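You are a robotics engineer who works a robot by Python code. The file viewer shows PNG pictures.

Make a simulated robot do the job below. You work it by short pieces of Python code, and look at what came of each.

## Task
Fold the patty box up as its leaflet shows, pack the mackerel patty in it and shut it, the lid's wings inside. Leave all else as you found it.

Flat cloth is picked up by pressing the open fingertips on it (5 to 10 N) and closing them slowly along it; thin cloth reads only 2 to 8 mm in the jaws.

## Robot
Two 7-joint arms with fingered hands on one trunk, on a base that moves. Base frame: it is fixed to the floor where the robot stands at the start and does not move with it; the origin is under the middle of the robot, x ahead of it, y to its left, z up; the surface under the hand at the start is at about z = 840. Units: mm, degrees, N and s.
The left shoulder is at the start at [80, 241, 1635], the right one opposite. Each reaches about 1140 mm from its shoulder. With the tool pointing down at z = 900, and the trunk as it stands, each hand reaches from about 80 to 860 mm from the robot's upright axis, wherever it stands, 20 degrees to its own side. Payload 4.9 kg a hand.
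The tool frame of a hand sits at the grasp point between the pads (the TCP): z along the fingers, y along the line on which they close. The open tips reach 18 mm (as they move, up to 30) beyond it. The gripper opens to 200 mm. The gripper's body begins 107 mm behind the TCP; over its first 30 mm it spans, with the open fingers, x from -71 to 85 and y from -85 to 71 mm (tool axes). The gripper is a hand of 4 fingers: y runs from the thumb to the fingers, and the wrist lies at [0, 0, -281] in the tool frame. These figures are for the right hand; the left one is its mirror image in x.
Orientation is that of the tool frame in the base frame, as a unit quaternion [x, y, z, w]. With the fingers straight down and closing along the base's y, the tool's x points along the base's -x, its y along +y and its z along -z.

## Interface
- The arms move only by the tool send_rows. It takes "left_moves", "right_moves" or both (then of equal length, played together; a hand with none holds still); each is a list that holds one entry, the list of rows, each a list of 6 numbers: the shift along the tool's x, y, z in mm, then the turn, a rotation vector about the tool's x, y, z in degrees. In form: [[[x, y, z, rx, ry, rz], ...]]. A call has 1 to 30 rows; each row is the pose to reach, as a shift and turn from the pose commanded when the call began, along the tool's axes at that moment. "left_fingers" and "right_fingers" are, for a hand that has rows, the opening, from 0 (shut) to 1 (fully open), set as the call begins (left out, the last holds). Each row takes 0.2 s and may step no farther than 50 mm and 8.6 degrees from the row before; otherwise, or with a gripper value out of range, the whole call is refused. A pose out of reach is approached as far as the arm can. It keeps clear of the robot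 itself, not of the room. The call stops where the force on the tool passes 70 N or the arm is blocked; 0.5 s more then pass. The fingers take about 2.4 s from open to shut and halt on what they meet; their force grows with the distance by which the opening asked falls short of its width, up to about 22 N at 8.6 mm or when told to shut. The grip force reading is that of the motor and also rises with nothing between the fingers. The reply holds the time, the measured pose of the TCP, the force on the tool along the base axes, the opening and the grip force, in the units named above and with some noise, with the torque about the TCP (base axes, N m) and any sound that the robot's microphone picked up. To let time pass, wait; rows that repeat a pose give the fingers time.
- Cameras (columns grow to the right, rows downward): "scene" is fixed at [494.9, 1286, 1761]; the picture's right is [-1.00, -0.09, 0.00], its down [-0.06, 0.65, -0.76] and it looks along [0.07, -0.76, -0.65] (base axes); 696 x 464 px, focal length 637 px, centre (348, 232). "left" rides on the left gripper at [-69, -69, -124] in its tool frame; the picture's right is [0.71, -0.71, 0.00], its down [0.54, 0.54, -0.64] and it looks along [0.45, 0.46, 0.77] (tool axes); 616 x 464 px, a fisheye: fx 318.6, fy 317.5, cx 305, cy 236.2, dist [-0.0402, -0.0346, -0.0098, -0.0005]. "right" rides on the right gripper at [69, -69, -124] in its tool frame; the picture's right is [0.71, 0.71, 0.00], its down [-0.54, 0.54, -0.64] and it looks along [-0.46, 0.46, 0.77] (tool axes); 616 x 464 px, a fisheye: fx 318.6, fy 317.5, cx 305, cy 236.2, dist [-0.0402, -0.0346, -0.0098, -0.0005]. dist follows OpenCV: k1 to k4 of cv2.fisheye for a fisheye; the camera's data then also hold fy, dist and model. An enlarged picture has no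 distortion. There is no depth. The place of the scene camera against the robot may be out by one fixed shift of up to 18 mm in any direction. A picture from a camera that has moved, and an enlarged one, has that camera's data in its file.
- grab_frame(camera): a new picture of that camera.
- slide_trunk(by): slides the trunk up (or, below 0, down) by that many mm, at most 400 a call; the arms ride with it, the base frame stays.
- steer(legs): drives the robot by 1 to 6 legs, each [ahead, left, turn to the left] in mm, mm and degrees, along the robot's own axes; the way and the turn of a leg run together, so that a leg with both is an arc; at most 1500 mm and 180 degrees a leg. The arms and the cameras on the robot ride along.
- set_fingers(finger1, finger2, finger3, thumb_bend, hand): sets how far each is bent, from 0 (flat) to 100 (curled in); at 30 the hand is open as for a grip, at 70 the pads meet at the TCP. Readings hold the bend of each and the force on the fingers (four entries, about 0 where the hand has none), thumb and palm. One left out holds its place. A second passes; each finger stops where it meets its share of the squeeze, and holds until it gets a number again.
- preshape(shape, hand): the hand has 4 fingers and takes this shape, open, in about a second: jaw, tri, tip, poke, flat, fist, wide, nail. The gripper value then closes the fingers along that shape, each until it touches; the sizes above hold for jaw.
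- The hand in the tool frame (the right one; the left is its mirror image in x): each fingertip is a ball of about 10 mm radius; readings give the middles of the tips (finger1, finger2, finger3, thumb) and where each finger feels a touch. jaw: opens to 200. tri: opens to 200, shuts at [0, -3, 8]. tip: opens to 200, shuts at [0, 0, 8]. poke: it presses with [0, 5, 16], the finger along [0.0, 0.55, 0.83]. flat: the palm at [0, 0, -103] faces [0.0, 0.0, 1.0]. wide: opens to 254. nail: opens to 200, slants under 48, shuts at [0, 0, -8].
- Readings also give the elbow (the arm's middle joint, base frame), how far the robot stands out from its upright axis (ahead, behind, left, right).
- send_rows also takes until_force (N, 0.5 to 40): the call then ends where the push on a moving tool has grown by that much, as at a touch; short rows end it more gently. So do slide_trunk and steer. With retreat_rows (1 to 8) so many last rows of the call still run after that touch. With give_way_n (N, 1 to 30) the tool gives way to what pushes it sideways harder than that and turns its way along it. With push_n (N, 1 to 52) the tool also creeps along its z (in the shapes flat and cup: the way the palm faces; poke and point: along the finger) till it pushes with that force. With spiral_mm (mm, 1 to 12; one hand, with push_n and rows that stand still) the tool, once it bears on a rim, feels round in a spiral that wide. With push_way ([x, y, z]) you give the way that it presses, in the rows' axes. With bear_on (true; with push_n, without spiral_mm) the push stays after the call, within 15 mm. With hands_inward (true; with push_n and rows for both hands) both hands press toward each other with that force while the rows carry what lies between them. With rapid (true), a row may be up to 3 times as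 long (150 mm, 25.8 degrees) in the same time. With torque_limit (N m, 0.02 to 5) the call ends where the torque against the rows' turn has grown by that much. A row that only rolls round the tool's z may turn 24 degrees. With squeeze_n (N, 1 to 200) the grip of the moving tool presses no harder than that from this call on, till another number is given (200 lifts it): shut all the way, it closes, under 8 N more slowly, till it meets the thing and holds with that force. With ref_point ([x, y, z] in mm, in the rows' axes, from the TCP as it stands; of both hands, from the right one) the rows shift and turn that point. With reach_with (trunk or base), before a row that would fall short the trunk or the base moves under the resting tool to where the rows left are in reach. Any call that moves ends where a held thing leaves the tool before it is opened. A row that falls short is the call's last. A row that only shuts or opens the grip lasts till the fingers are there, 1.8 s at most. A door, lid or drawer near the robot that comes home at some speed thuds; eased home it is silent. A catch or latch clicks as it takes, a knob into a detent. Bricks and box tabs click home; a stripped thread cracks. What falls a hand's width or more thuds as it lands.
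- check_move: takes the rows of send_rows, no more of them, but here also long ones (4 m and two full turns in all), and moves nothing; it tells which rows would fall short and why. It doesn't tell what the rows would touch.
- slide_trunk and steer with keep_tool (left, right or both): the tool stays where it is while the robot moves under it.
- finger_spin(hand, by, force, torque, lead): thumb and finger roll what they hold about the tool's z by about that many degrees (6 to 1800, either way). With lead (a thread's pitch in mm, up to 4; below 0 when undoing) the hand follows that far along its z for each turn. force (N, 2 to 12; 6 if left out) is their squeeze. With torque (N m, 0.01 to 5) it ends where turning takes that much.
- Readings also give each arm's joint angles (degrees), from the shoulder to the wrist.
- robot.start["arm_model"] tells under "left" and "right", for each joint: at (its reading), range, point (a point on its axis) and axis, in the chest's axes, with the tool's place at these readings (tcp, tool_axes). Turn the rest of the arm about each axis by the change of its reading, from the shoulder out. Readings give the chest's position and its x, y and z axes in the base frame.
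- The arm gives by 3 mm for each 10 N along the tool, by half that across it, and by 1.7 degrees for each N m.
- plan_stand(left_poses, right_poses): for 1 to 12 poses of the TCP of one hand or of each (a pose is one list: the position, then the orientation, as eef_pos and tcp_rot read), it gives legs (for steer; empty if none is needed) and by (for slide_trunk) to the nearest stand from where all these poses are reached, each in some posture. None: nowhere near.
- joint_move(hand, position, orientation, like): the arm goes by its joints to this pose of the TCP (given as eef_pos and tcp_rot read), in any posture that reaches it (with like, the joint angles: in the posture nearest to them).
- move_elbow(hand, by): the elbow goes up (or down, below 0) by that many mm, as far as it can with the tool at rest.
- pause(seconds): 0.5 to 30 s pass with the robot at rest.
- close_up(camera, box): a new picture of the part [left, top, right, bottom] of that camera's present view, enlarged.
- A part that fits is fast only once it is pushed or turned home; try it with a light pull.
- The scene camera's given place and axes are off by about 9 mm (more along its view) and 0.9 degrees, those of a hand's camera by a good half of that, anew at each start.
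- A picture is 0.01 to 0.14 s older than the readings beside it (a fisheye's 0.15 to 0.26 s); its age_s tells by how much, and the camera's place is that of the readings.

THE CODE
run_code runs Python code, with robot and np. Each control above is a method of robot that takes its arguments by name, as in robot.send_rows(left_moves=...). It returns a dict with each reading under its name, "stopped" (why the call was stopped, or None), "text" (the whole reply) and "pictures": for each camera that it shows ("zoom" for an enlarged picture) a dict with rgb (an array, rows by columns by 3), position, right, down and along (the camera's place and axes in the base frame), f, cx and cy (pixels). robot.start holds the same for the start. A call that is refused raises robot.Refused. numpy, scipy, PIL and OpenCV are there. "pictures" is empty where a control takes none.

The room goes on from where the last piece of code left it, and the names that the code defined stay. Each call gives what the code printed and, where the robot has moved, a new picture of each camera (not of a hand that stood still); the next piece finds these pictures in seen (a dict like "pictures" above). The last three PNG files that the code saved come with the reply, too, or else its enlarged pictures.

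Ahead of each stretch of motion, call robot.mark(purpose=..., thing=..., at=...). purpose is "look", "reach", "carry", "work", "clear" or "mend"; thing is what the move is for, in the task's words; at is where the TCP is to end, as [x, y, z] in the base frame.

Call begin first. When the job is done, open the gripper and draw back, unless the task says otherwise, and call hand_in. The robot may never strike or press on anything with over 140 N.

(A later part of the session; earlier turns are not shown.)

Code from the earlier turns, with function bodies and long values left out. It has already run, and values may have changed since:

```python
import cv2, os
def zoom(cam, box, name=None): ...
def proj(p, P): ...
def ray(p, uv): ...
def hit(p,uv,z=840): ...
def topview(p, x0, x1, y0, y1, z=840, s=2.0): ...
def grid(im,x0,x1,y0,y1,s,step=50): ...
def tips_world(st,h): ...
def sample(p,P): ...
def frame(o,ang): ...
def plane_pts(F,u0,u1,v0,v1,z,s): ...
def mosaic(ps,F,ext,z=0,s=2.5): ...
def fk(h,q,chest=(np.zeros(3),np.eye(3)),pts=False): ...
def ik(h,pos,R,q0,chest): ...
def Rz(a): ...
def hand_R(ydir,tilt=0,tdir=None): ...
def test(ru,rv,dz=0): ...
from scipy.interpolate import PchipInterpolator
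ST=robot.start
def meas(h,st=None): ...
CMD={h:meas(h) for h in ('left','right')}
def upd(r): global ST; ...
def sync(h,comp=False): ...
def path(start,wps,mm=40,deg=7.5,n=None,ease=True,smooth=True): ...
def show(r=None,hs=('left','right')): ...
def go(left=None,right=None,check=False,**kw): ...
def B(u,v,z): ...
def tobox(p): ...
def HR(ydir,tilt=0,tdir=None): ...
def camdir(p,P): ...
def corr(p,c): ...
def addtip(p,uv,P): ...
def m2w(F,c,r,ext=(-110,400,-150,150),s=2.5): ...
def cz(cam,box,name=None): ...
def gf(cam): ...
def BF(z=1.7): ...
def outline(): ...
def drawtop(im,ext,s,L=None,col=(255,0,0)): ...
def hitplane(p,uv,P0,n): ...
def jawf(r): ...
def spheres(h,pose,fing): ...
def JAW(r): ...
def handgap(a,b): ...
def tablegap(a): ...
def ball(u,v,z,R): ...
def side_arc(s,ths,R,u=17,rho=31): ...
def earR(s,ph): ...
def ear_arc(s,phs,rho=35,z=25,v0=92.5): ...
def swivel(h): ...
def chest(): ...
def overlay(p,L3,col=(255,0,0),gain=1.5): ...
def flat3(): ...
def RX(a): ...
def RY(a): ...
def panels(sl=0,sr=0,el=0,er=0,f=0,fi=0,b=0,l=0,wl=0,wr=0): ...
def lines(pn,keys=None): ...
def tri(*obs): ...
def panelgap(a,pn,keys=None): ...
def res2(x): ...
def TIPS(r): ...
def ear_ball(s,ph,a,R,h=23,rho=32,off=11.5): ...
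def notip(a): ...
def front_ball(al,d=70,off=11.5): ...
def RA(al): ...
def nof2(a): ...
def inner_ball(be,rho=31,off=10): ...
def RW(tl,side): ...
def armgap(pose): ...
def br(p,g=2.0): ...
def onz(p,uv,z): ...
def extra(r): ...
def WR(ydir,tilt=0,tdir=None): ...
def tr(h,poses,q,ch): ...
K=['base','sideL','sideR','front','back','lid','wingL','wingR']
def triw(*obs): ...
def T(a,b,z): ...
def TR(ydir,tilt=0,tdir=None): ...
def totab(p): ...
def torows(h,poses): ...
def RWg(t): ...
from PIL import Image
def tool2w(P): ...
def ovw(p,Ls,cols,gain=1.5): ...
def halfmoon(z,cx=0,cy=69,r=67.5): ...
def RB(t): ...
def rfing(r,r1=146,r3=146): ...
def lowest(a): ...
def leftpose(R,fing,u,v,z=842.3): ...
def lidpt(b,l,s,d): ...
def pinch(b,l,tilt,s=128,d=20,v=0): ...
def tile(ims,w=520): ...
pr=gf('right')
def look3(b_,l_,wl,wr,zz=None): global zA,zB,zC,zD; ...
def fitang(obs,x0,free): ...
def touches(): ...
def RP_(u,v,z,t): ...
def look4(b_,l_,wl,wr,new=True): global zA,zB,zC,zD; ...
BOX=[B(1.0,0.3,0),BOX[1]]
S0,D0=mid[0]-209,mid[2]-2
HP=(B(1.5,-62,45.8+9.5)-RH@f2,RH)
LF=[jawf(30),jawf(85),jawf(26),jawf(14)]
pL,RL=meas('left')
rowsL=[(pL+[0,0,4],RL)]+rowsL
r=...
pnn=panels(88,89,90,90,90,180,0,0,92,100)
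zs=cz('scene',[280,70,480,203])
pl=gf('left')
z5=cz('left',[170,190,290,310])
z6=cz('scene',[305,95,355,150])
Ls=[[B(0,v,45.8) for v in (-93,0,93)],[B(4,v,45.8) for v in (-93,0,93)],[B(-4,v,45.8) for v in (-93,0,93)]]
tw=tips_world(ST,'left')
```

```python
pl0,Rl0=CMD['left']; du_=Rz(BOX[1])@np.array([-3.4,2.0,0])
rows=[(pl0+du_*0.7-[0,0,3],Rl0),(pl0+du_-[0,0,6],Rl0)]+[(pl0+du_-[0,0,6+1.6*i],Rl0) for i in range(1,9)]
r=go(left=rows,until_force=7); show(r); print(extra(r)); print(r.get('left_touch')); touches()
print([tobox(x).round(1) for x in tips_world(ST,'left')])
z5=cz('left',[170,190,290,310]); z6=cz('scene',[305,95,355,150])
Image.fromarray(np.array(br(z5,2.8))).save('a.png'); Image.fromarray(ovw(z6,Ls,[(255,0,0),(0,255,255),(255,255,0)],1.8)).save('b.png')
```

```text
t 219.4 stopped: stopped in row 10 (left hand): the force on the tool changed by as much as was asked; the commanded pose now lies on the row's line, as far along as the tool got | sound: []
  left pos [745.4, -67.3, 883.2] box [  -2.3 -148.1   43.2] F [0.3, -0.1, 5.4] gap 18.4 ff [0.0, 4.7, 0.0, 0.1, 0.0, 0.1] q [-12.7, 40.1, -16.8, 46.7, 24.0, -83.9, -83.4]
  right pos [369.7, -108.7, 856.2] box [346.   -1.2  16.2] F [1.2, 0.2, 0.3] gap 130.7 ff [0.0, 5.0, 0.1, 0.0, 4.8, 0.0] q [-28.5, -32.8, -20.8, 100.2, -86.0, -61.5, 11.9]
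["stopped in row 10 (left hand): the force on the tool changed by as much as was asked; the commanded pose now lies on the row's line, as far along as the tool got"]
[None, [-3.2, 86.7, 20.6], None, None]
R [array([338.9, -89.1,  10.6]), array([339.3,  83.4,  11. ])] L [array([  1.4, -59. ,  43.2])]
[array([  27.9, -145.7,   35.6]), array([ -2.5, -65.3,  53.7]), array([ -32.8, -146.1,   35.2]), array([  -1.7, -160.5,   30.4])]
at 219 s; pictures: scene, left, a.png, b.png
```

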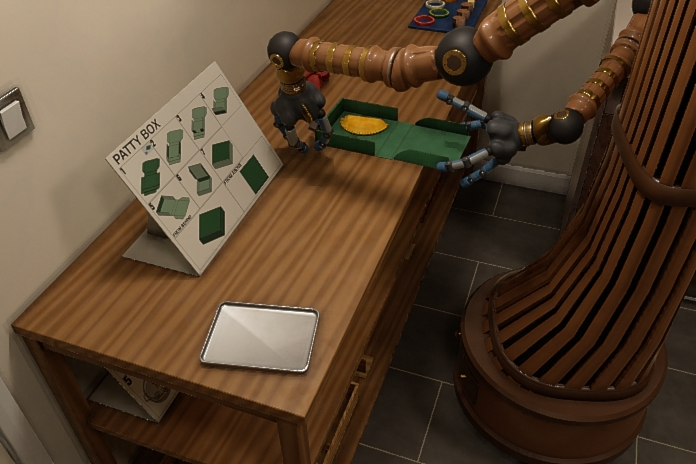

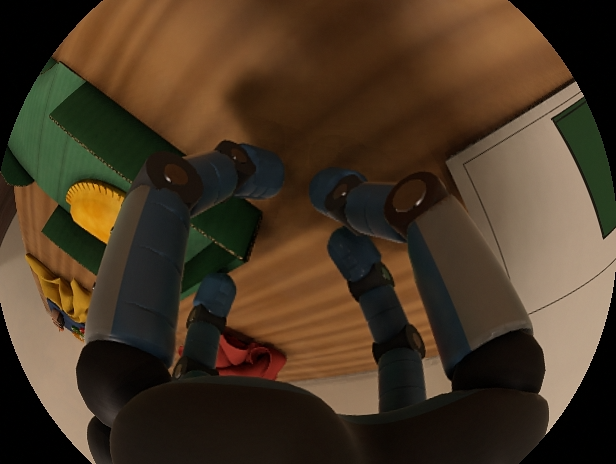

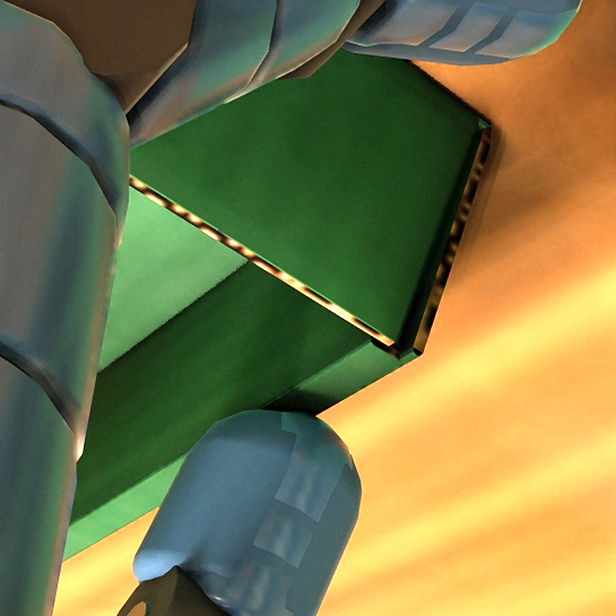

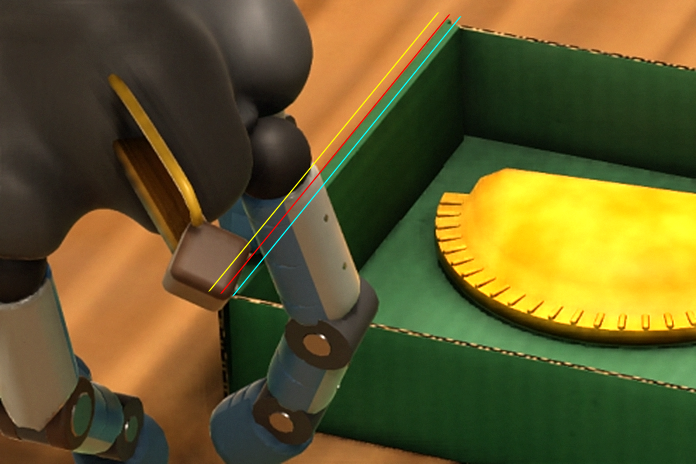

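```python
robot.mark(purpose="work",thing="patty box back wall and lid",at=[float(x) for x in pinch(86,14,44,S0,D0)[0].round()])
r=upd(robot.set_fingers(hand='right',finger1=46.5)); print(r['right_bend'],r['right_finger forces'],r['right_fingertips'])
tw=tips_world(ST,'right'); mid=tobox((tw[1]+tw[3])/2); S0,D0=mid[0]-209,mid[2]-2; print(S0,D0,mid[1])
OFF=meas('right')[0]-CMD['right'][0]; print(OFF@Rz(BOX[1]))
def arc(keys_,n,ease=True):
    A=np.array(keys_,float); th=A[:,0]+A[:,1]
    w=np.ones(n)
    if ease: w[0]=0.4; w[1]=0.8; w[-1]=0.5
    t=th[0]+np.cumsum(w)/w.sum()*(th[-1]-th[0]); t[-1]=th[-1]
    V=PchipInterpolator(th,A)(t)
    out=[]
    for b,l,ti in V:
        P=pinch(b,l,ti,S0,D0,-0.5); out.append((P[0]-OFF,P[1]))
    return out
rowsR=arc([(0,0,67),(15,3,67),(30,4,66),(45,5,64),(60,6,59),(75,8,52),(85,14,44)],18)
pl0,Rl0=CMD['left']
go(right=rowsR,check=True)
r=go(right=rowsR,left=[(pl0-[0,0,1.0],Rl0)]); show(r); print(extra(r)); print(r['right_bend'],r['right_fingertips'],r.get('right_touch'),r.get('left_touch'))
def look5(b_,l_,wl,wr,new=True):
    global zs,pl,pr
    if new: zs=cz('scene',[280,30,490,170]); pl=gf('left'); pr=gf('right')
    pnn=panels(88,89,90,90,90,180,b_,l_,wl,wr)
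    Image.fromarray(overlay(zs,lines(pnn,K),gain=1.5)).save('a.png')
    Image.fromarray(cv2.resize(overlay(pl,lines(pnn,K),gain=2.0),None,fx=1.7,fy=1.7,interpolation=cv2.INTER_CUBIC)).save('b.png')
    Image.fromarray(cv2.resize(overlay(pr,lines(pnn,K),gain=2.0),None,fx=1.7,fy=1.7,interpolation=cv2.INTER_CUBIC)).save('c.png')
look5(85,14,94,96)
```

```text
[32.0, 36.0, 0.0, 31.0] [0.0, 3.1, 0.0, 0.1, 2.2, 0.1] [[105.6, -0.4, 11.6], [0.0, 94.0, 8.5], [-144.5, 0.1, -11.2], [0.0, -101.6, 8.5]]
129.36657476624106 10.625106071645977 2.1074288857617263
[ 3.27210321 -1.78194039 -0.196     ]
every row is in reach
right fingertips at the last pose, as now bent (base frame): [[498.0, -148.0, 936.0], [595.0, -79.0, 1011.0], [655.0, -195.0, 1125.0], [540.0, -266.0, 1010.0]]
t 225.1 stopped: None | sound: []
  left pos [745.8, -67.4, 882.8] box [  -2.7 -148.1   42.8] F [-0.3, -0.5, 5.3] gap 18.4 ff [0.0, 6.1, 0.0, 0.1, 0.1, 0.0] q [-12.6, 39.5, -16.8, 47.9, 23.7, -84.1, -82.7]
  right pos [561.5, -166.7, 1017.0] box [145.6  -0.3 177. ] F [-0.6, 2.4, -0.9] gap 131.5 ff [0.0, 3.3, 0.1, 0.0, 2.2, 0.1] q [-20.6, -15.5, -2.6, 127.4, -27.6, -76.5, -52.9]
[]
[32.0, 37.0, 0.0, 31.0] [[105.6, -0.4, 11.6], [1.3, 93.9, 9.4], [-144.5, 0.1, -11.2], [-0.1, -102.8, 8.2]] [None, [0.3, 85.0, 9.0], None, [-0.9, -93.7, 10.5]] [None, [-3.0, 86.8, 20.0], None, None]
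at 225 s; pictures: scene, right, a.png, b.png, c.png
```

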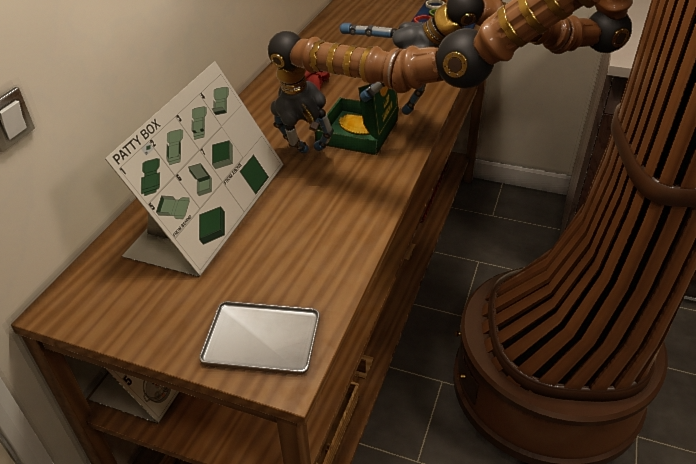

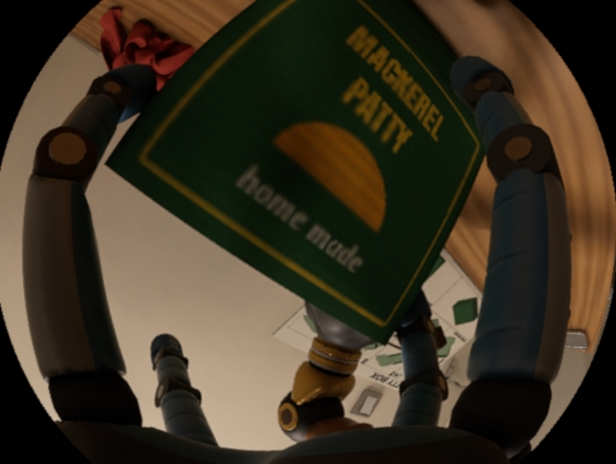

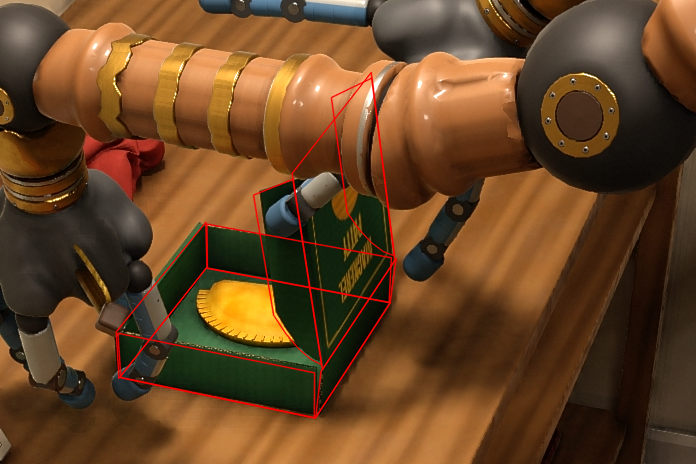

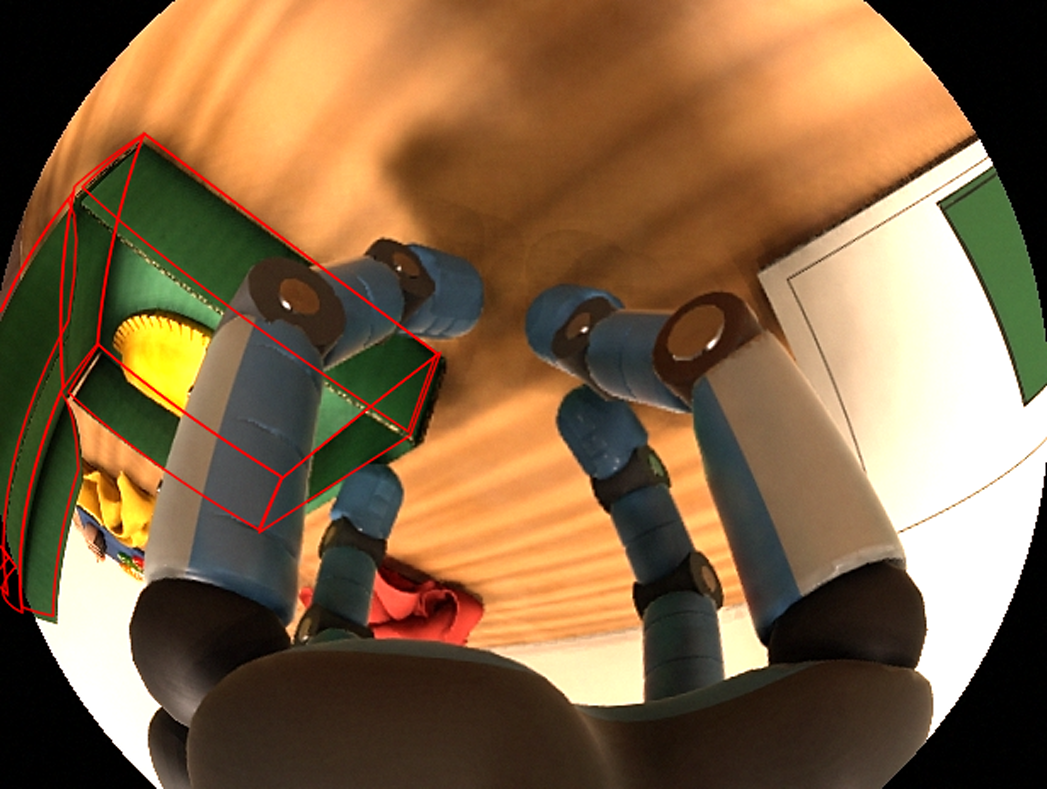

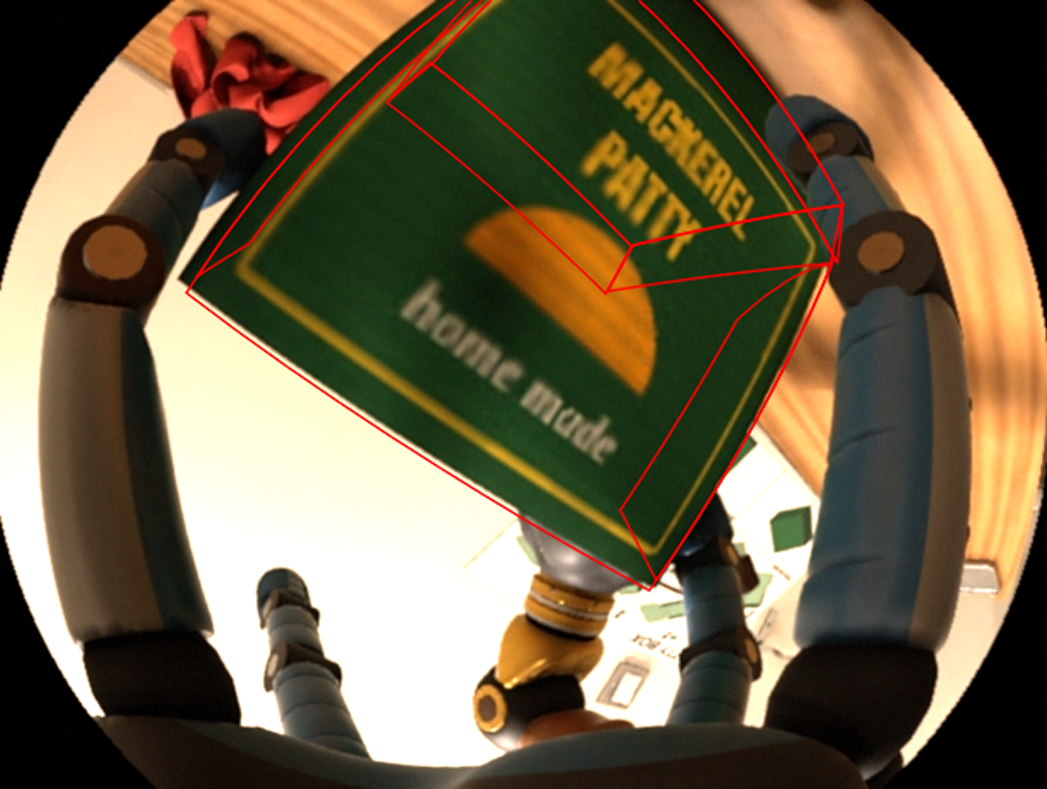

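```python
r=upd(robot.set_fingers(hand='right',finger2=36.4,thumb_bend=35.6)); show(r); print(extra(r)); print(r['right_bend'],r['right_fingertips'],r.get('right_touch')); touches()
z7=cz('left',[0,60,170,380]); z8=cz('right',[70,20,230,200]); z9=cz('scene',[345,70,415,160])
def look6(b_,l_,wl,wr):
    pnn=panels(88,89,90,90,90,180,b_,l_,wl,wr)
    Image.fromarray(overlay(z7,lines(pnn,['back','lid','wingL','wingR']),gain=2.5)).save('a.png')
    Image.fromarray(overlay(z8,lines(pnn,['lid','wingL']),gain=2.5)).save('b.png')
    Image.fromarray(overlay(z9,lines(pnn,K),gain=2.0)).save('c.png')
look6(85,14,92,95)
```

```text
t 226.3 stopped: None | sound: []
  left pos [745.8, -67.4, 882.8] box [  -2.7 -148.1   42.8] F [-0.5, 0.2, 6.6] gap 18.4 ff [0.1, 6.3, 0.0, 0.0, 0.0, 0.0] q [-12.6, 39.6, -16.8, 47.8, 23.7, -84.1, -82.7]
  right pos [562.7, -166.8, 1017.9] box [144.4  -0.6 177.9] F [-0.3, 1.7, 0.4] gap 127.9 ff [0.1, 1.9, 0.1, 0.0, 0.1, 0.0] q [-20.7, -15.5, -2.6, 127.4, -27.6, -76.4, -52.8]
[]
[37.0, 36.0, 0.0, 21.0] [[90.8, -0.1, 11.7], [1.6, 94.9, 9.2], [-144.5, 0.1, -11.2], [-0.2, -108.6, 4.8]] [None, [0.6, 87.3, 11.3], None, None]
R [array([137.3, -87.9, 169.6])] L [array([ -0.4, -59. ,  43.2])]
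at 227 s; pictures: scene, right, a.png, b.png, c.png
```

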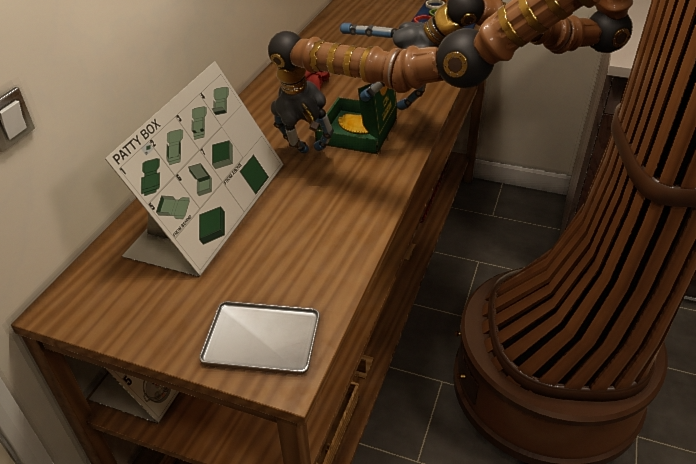

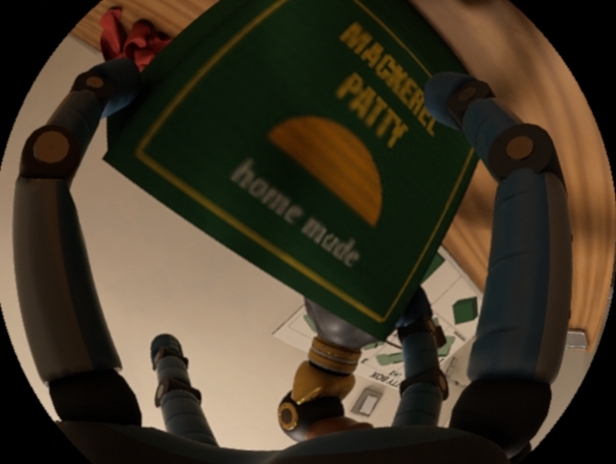

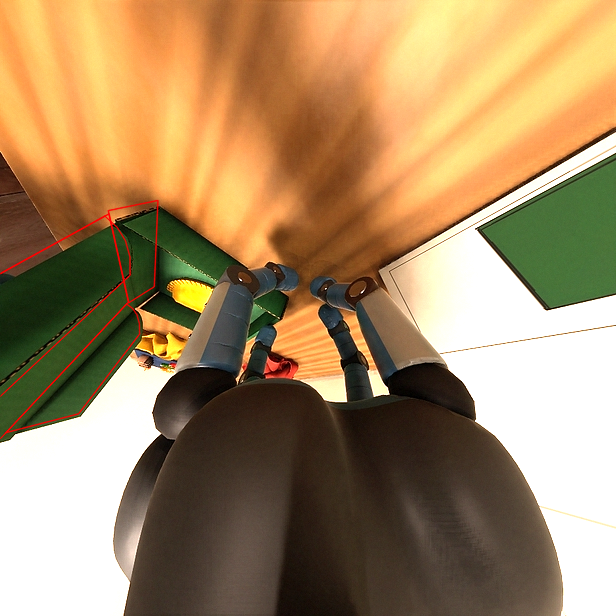

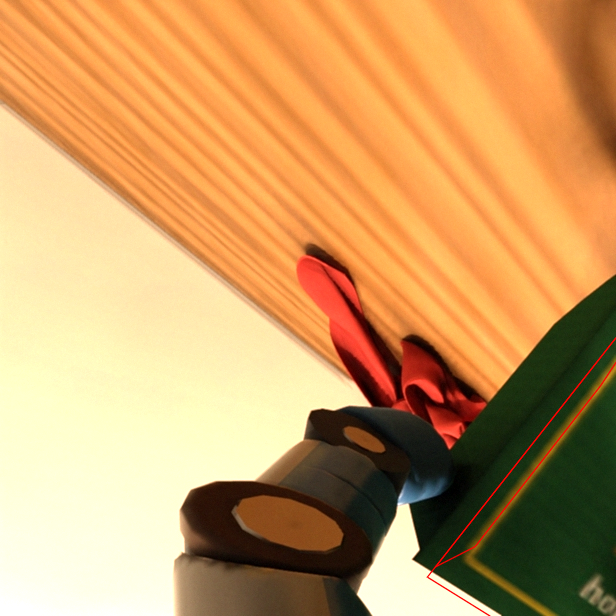

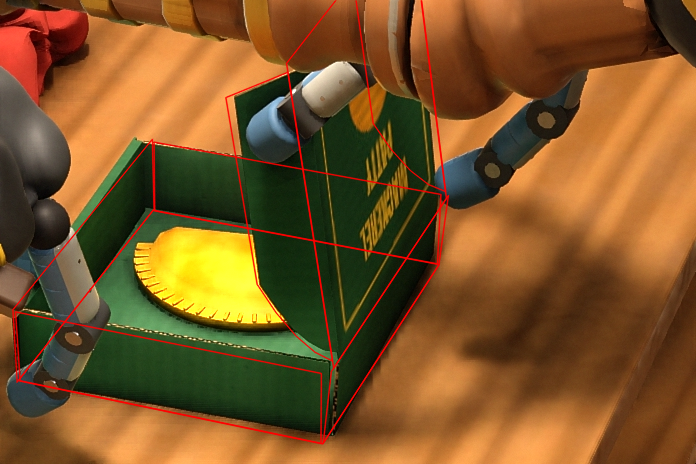

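```python
robot.mark(purpose="mend",thing="patty box wings",at=[float(x) for x in meas('right')[0].round()])
r=upd(robot.set_fingers(hand='right',finger1=37,thumb_bend=35.6)); show(r); print(extra(r)); print(r['right_bend'],r['right_fingertips'],r.get('right_touch')); touches()
z7=cz('left',[20,70,130,200]); z8=cz('right',[70,20,230,200]); z9=cz('scene',[345,70,415,160])
look6(85,14,92,95)
```

```text
t 228.1 stopped: None | sound: []
  left pos [745.8, -67.3, 882.7] box [  -2.7 -148.2   42.7] F [-0.1, 0.3, 5.8] gap 18.4 ff [0.1, 6.4, 0.1, 0.0, 0.0, 0.0] q [-12.6, 39.6, -16.8, 47.8, 23.7, -84.1, -82.7]
  right pos [562.8, -167.2, 1017.6] box [144.2  -0.2 177.6] F [0.1, 0.3, 0.7] gap 120.7 ff [0.0, 2.1, 0.0, 0.0, 2.5, 0.0] q [-20.6, -15.5, -2.5, 127.4, -27.3, -76.6, -53.0]
[]
[37.0, 35.0, 0.0, 33.0] [[91.9, 0.7, 8.7], [0.0, 96.8, 8.2], [-144.5, 0.1, -11.2], [-0.6, -99.8, 7.0]] [None, [0.7, 88.7, 9.0], None, [-2.3, -91.8, 9.2]]
R [array([138.7, -88.9, 170.9]), array([135.9,  91.6, 172.3])] L [array([ -0.5, -57.7,  43.4])]
at 228 s; pictures: scene, right, a.png, b.png, c.png
```

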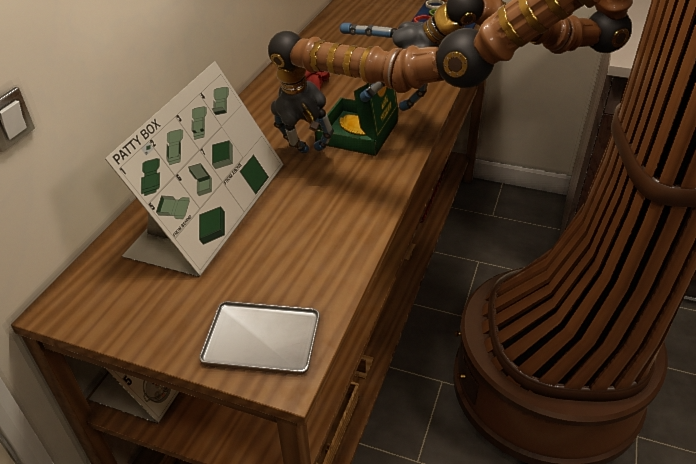

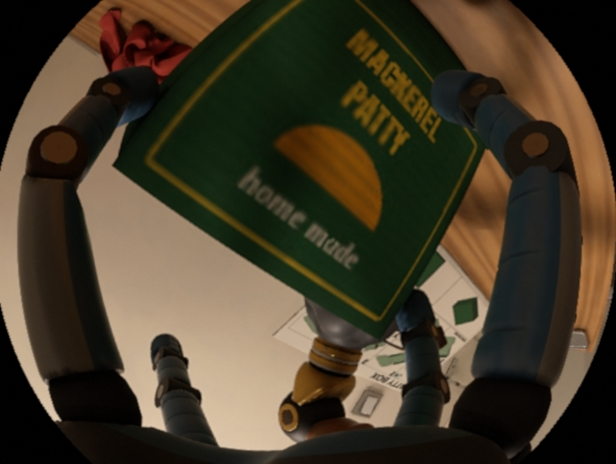

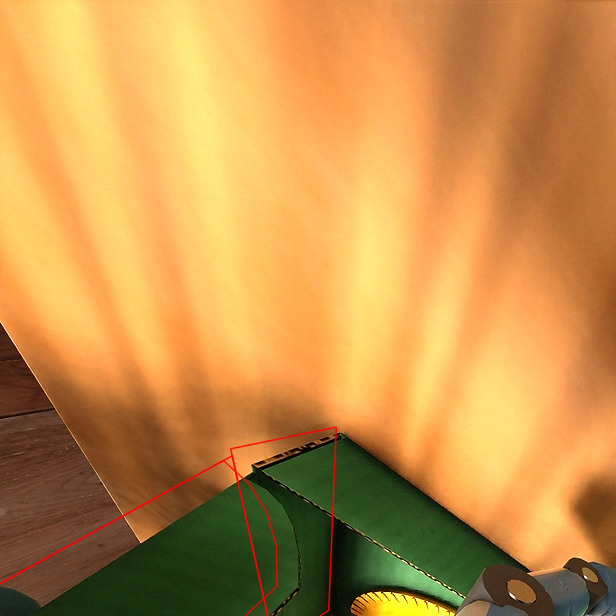

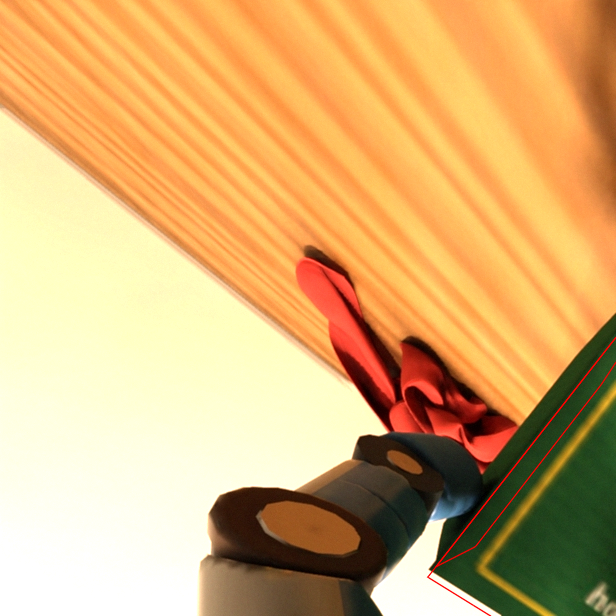

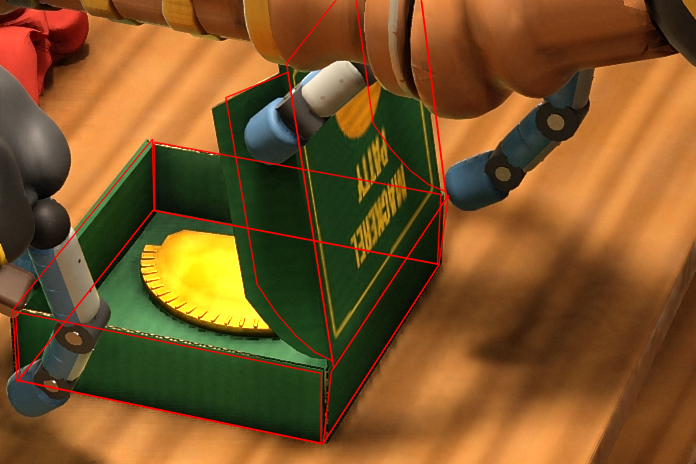

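```python
pr=gf('right'); pl=gf('left'); z10=cz('right',[340,270,450,370]); z11=cz('left',[0,230,90,380])
obs=[(z9,'wingR',5,(211,106)),(z9,'wingR',4,(243,296)),(z9,'back',2,(327,362)),(z8,'lid',1,(431,569)),(pr,'lid',2,(382,338)),(z9,'back',3,(324,441))]
f=fitang(obs,[88,14,85,90,0,0],['b','l','wr','du','dv']); print(f)
def insd(P,b,l):
    b=np.radians(b); t=b+np.radians(l); q=np.array([P[0]-166-43*np.cos(b),P[2]-2-43*np.sin(b)])
    return np.array([q@[np.cos(t),np.sin(t)],q@[-np.sin(t),np.cos(t)],P[1]]).round(1)
print([insd(tobox(x),f[0]['b'],f[0]['l']) for x in tips_world(ST,'right')])
pnn=panels(88,89,90,90,90,180,f[0]['b'],f[0]['l'],85,f[0]['wr'])
Image.fromarray(tile([overlay(z8,lines(pnn,['lid','wingL']),gain=2.5),overlay(z10,lines(pnn,['lid','wingR']),gain=2.5)],616)).save('a.png')
Image.fromarray(cv2.resize(overlay(pl,lines(pnn,K),gain=2.4)[50:400,0:300],None,fx=2.5,fy=2.5,interpolation=cv2.INTER_CUBIC)).save('b.png')
Image.fromarray(overlay(z9,lines(pnn,K),gain=2.0)).save('c.png')
```

```text
({'b': np.float64(87.8), 'l': np.float64(12.2), 'wr': np.float64(75.2), 'du': np.float64(-0.1), 'dv': np.float64(1.4)}, array([-1.,  2.,  2., -1.,  1.,  7., -5.,  7., -6.,  4., -1.,  0.]))
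[array([ 55.3, -47.1,  -0.9]), array([130.1,   6.4, -97. ]), array([258. ,  76.2,  -0.3]), array([130.8,   6.4,  99.6])]
at 228 s; pictures: a.png, b.png, c.png
```

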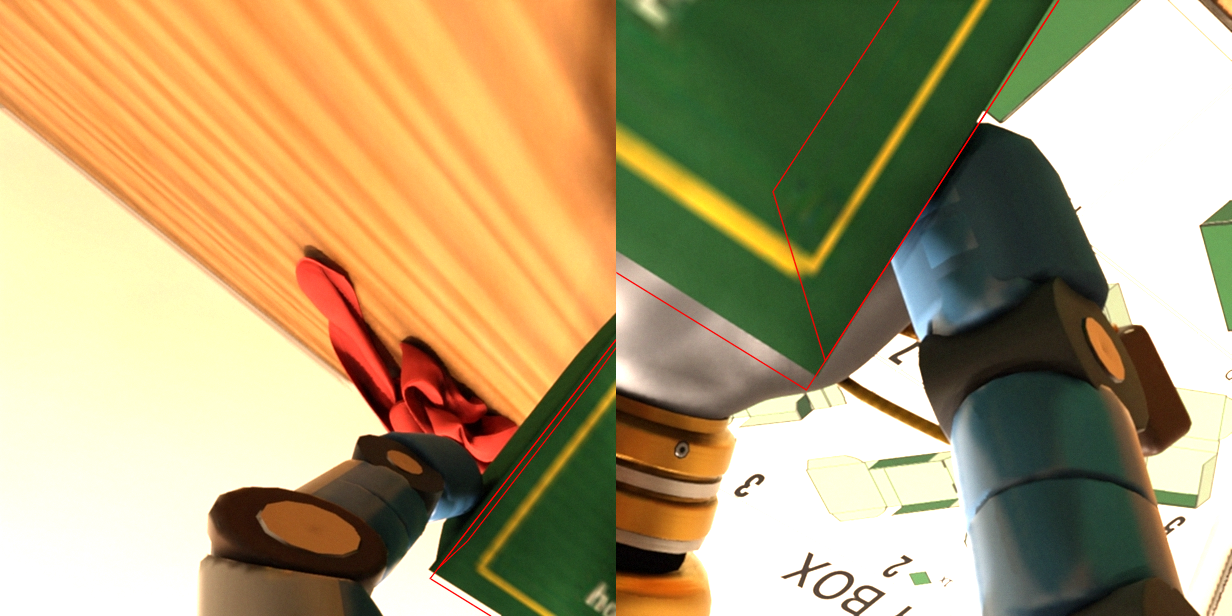

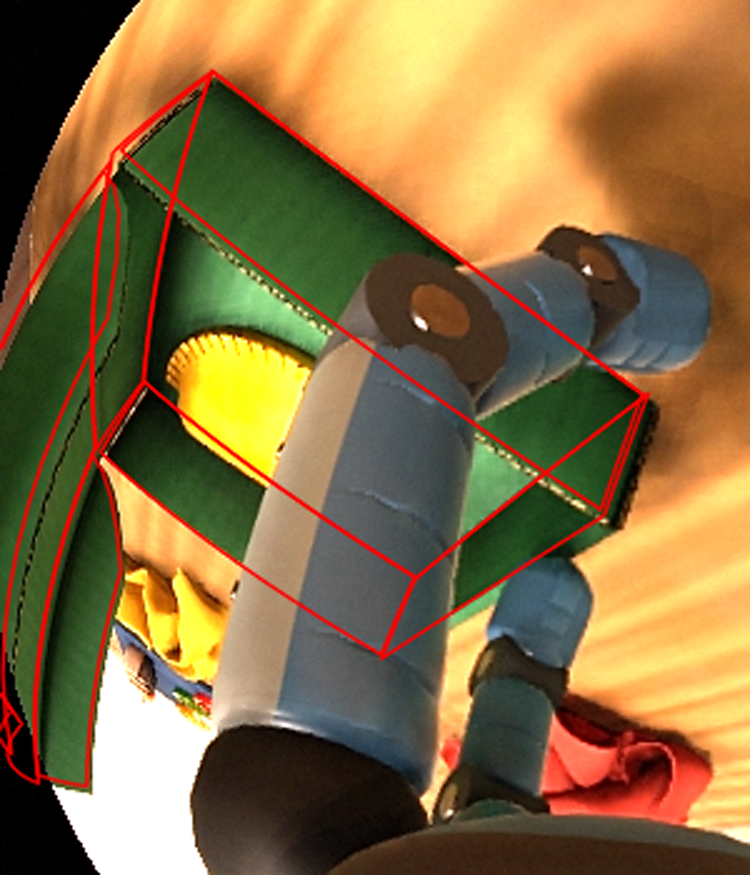

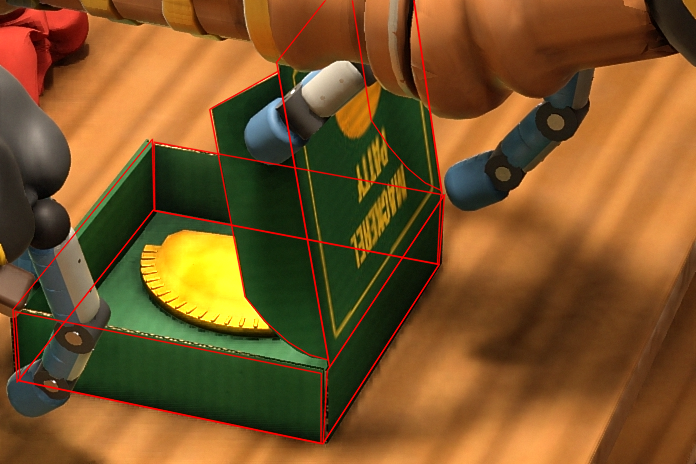

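```python
S0,D0=130.4,6.0
OFF=meas('right')[0]-CMD['right'][0]; print(OFF@Rz(BOX[1]))
rows=arc([(87.8,12.2,44),(89,22,38),(90,34,29)],6)
print(tobox(CMD['right'][0]).round(1),[tobox(x[0]).round(1) for x in rows])
rowsR=[CMD['right']]*3+rows
robot.mark(purpose="work",thing="patty box lid",at=[float(x) for x in rows[-1][0].round()])
r=go(right=rowsR,right_fingers=0.835,squeeze_n=12); show(r); print(extra(r)); print(r['right_shape'],r['right_bend'],r['right_fingertips'],r.get('right_touch')); touches()
z9=cz('scene',[325,70,405,160]); z8=cz('right',[70,20,230,200]); z7=cz('left',[20,80,170,330]); pl=gf('left'); pr=gf('right')
def look7(b_,l_,wl,wr):
    pnn=panels(88,89,90,90,90,180,b_,l_,wl,wr)
    Image.fromarray(cv2.resize(overlay(pr,lines(pnn,['lid','wingL']),gain=2.0),None,fx=1.7,fy=1.7,interpolation=cv2.INTER_CUBIC)).save('a.png')
    Image.fromarray(cv2.resize(overlay(pl,lines(pnn,K),gain=2.4)[50:460,0:320],None,fx=2.2,fy=2.2,interpolation=cv2.INTER_CUBIC)).save('b.png')
    Image.fromarray(overlay(z9,lines(pnn,K),gain=2.0)).save('c.png')
look7(90,34,90,96)
```

```text
[ 2.9047128  -1.48373379  0.7011848 ]
[141.3   1.3 176.9] [array([136.9,   1. , 176.4]), array([127.4,   1. , 173.9]), array([115.9,   1. , 170. ]), array([104.8,   1. , 165.1]), array([ 94.2,   1. , 159.3]), array([ 89.1,   1. , 156. ])]
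t 230.8 stopped: None | sound: []
  left pos [745.9, -67.4, 882.6] box [  -2.8 -148.1   42.6] F [-1.0, 0.9, 6.3] gap 18.4 ff [0.1, 6.4, 0.1, 0.1, 0.0, 0.0] q [-12.6, 39.4, -16.8, 48.1, 23.6, -84.2, -82.7]
  right pos [615.3, -183.5, 996.1] box [ 89.2   0.4 156.1] F [1.0, 2.1, 1.3] gap 178.0 ff [0.0, 10.3, 0.0, 0.1, 7.9, 0.1] q [-16.2, -2.3, 2.4, 118.7, -13.9, -90.8, -63.0]
[]
tip [26.0, 37.0, 26.0, 32.0] [[114.8, 0.4, 5.7], [1.1, 93.3, 8.3], [-114.9, -0.1, 7.2], [0.4, -97.5, 9.2]] [None, [1.4, 86.1, 7.1], None, [-0.4, -90.8, 10.6]]
R [array([ 87.3, -85.7, 149.5]), array([ 83.6,  91.2, 146.7])] L [array([  0.5, -57.4,  43.4])]
at 231 s; pictures: scene, right, a.png, b.png, c.png
```

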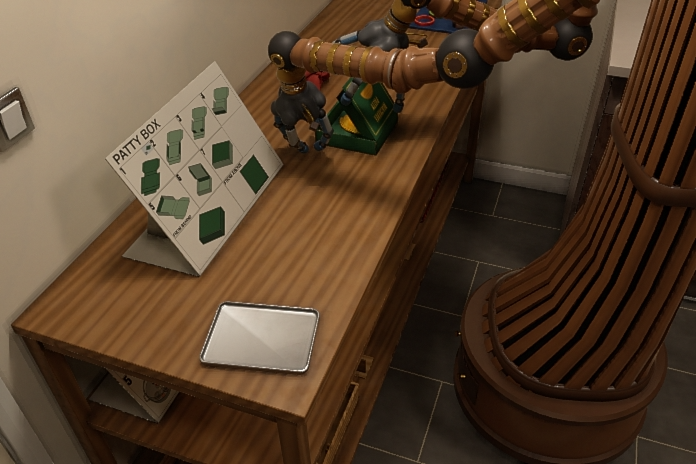

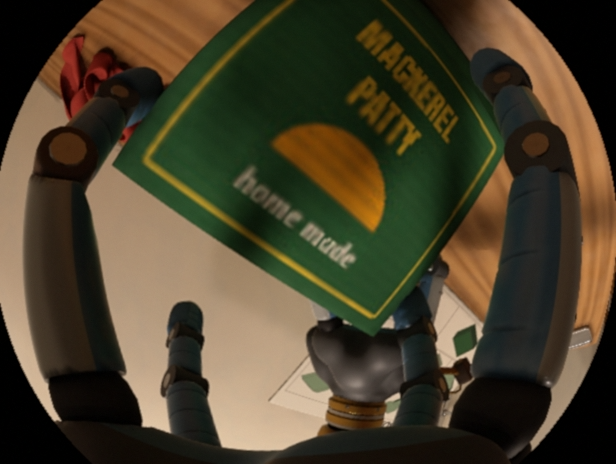

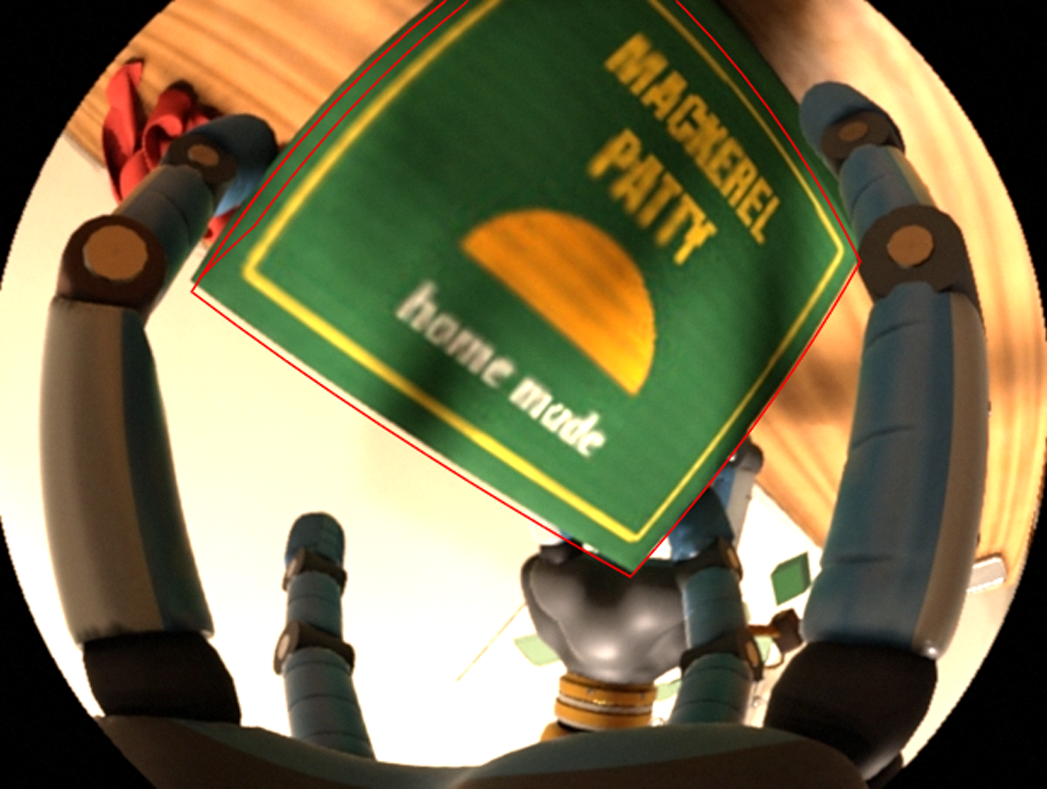

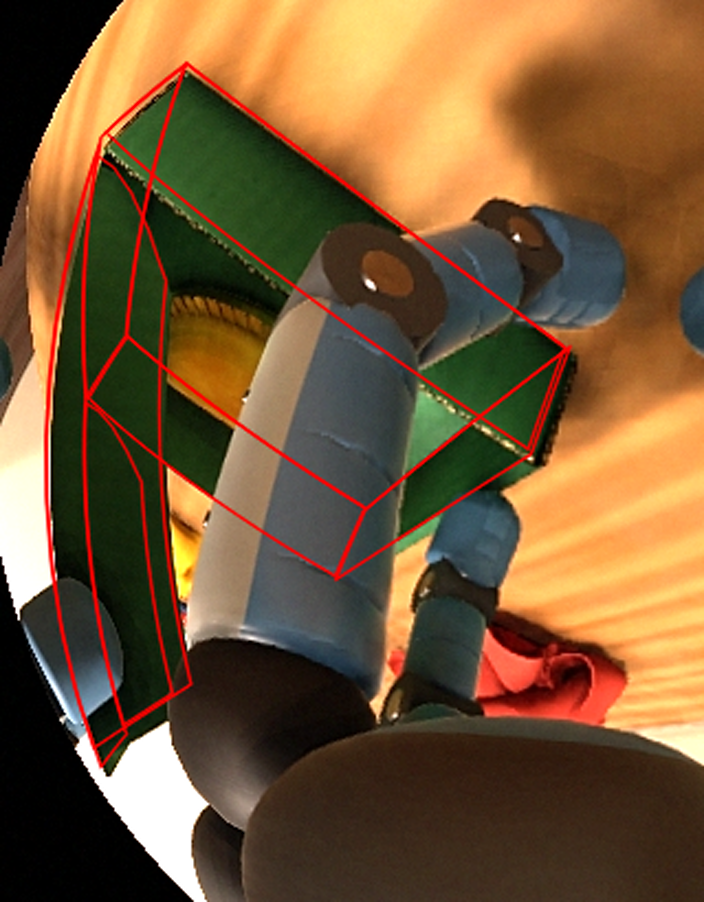

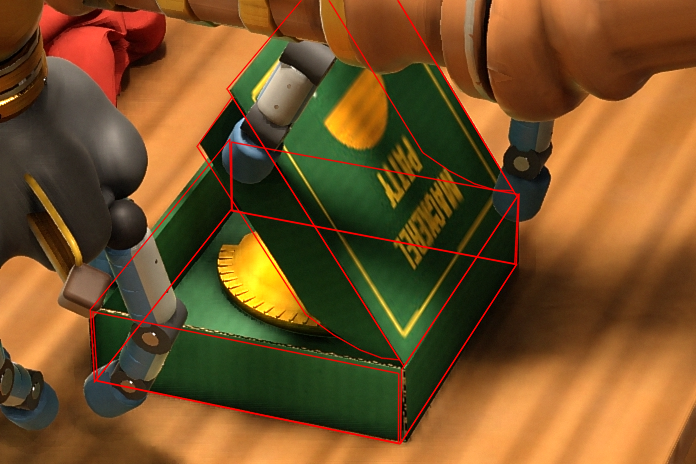

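```python
OFF=meas('right')[0]-CMD['right'][0]; print(OFF@Rz(BOX[1]))
OFF=OFF-Rz(BOX[1])@np.array([0,0.9,0])*0
rows=arc([(90,34,29),(90,45,20),(90,55,11)],7,ease=False)
rows=[(p+Rz(BOX[1])@np.array([0,0.3,0]),R) for p,R in rows]
a=spheres('left',meas('left'),LF); pnn=panels(88,89,90,90,90,180,90,55,90,96)
print(handgap(a,spheres('right',rows[-1],rfing(95,115,115))),panelgap(a,pnn,['lid','wingR']))
robot.mark(purpose="work",thing="patty box lid",at=[float(x) for x in rows[-1][0].round()])
r=go(right=rows,until_force=3.5); show(r); print(extra(r)); print(r['right_shape'],r['right_bend'],r['right_fingertips'],r.get('right_touch')); touches()
z9=cz('scene',[315,80,405,160]); pl=gf('left'); pr=gf('right')
look7(90,55,90,96)
```

```text
[ 0.1566337  -0.54744002  0.05288511]
(np.float64(37.2), np.str_('f2.0'), np.str_('f2.2')) (22.8, 'f2.1', 'wingR')
t 232.2 stopped: stopped in row 4 (right hand): the force on the tool changed by as much as was asked; the commanded pose now lies on the row's line, as far along as the tool got | sound: []
  left pos [745.7, -68.7, 884.1] box [  -3.  -146.8   44.1] F [0.5, 0.9, 1.9] gap 18.4 ff [0.1, 1.7, 0.0, 0.0, 0.0, 0.0] q [-12.5, 39.4, -16.7, 48.2, 23.9, -84.4, -82.8]
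  right pos [621.0, -184.8, 987.0] box [ 83.4   0.1 147. ] F [0.6, -0.1, 1.0] gap 177.7 ff [0.1, 8.7, 0.1, 0.1, 8.3, 0.0] q [-14.8, 2.1, 3.7, 114.7, -10.2, -96.7, -65.5]
["stopped in row 4 (right hand): the force on the tool changed by as much as was asked; the commanded pose now lies on the row's line, as far along as the tool got"]
tip [26.0, 37.0, 26.0, 32.0] [[114.8, 0.4, 5.7], [1.5, 91.7, 10.1], [-114.9, -0.1, 7.2], [0.4, -97.5, 9.2]] [None, [1.8, 85.2, 6.2], None, [-0.2, -90.8, 9.2]]
R [array([ 83. , -85.1, 140.6]), array([ 79.5,  90.8, 138.5])] L [array([ -0.1, -58.7,  43.4])]
at 232 s; pictures: scene, right, a.png, b.png, c.png
```

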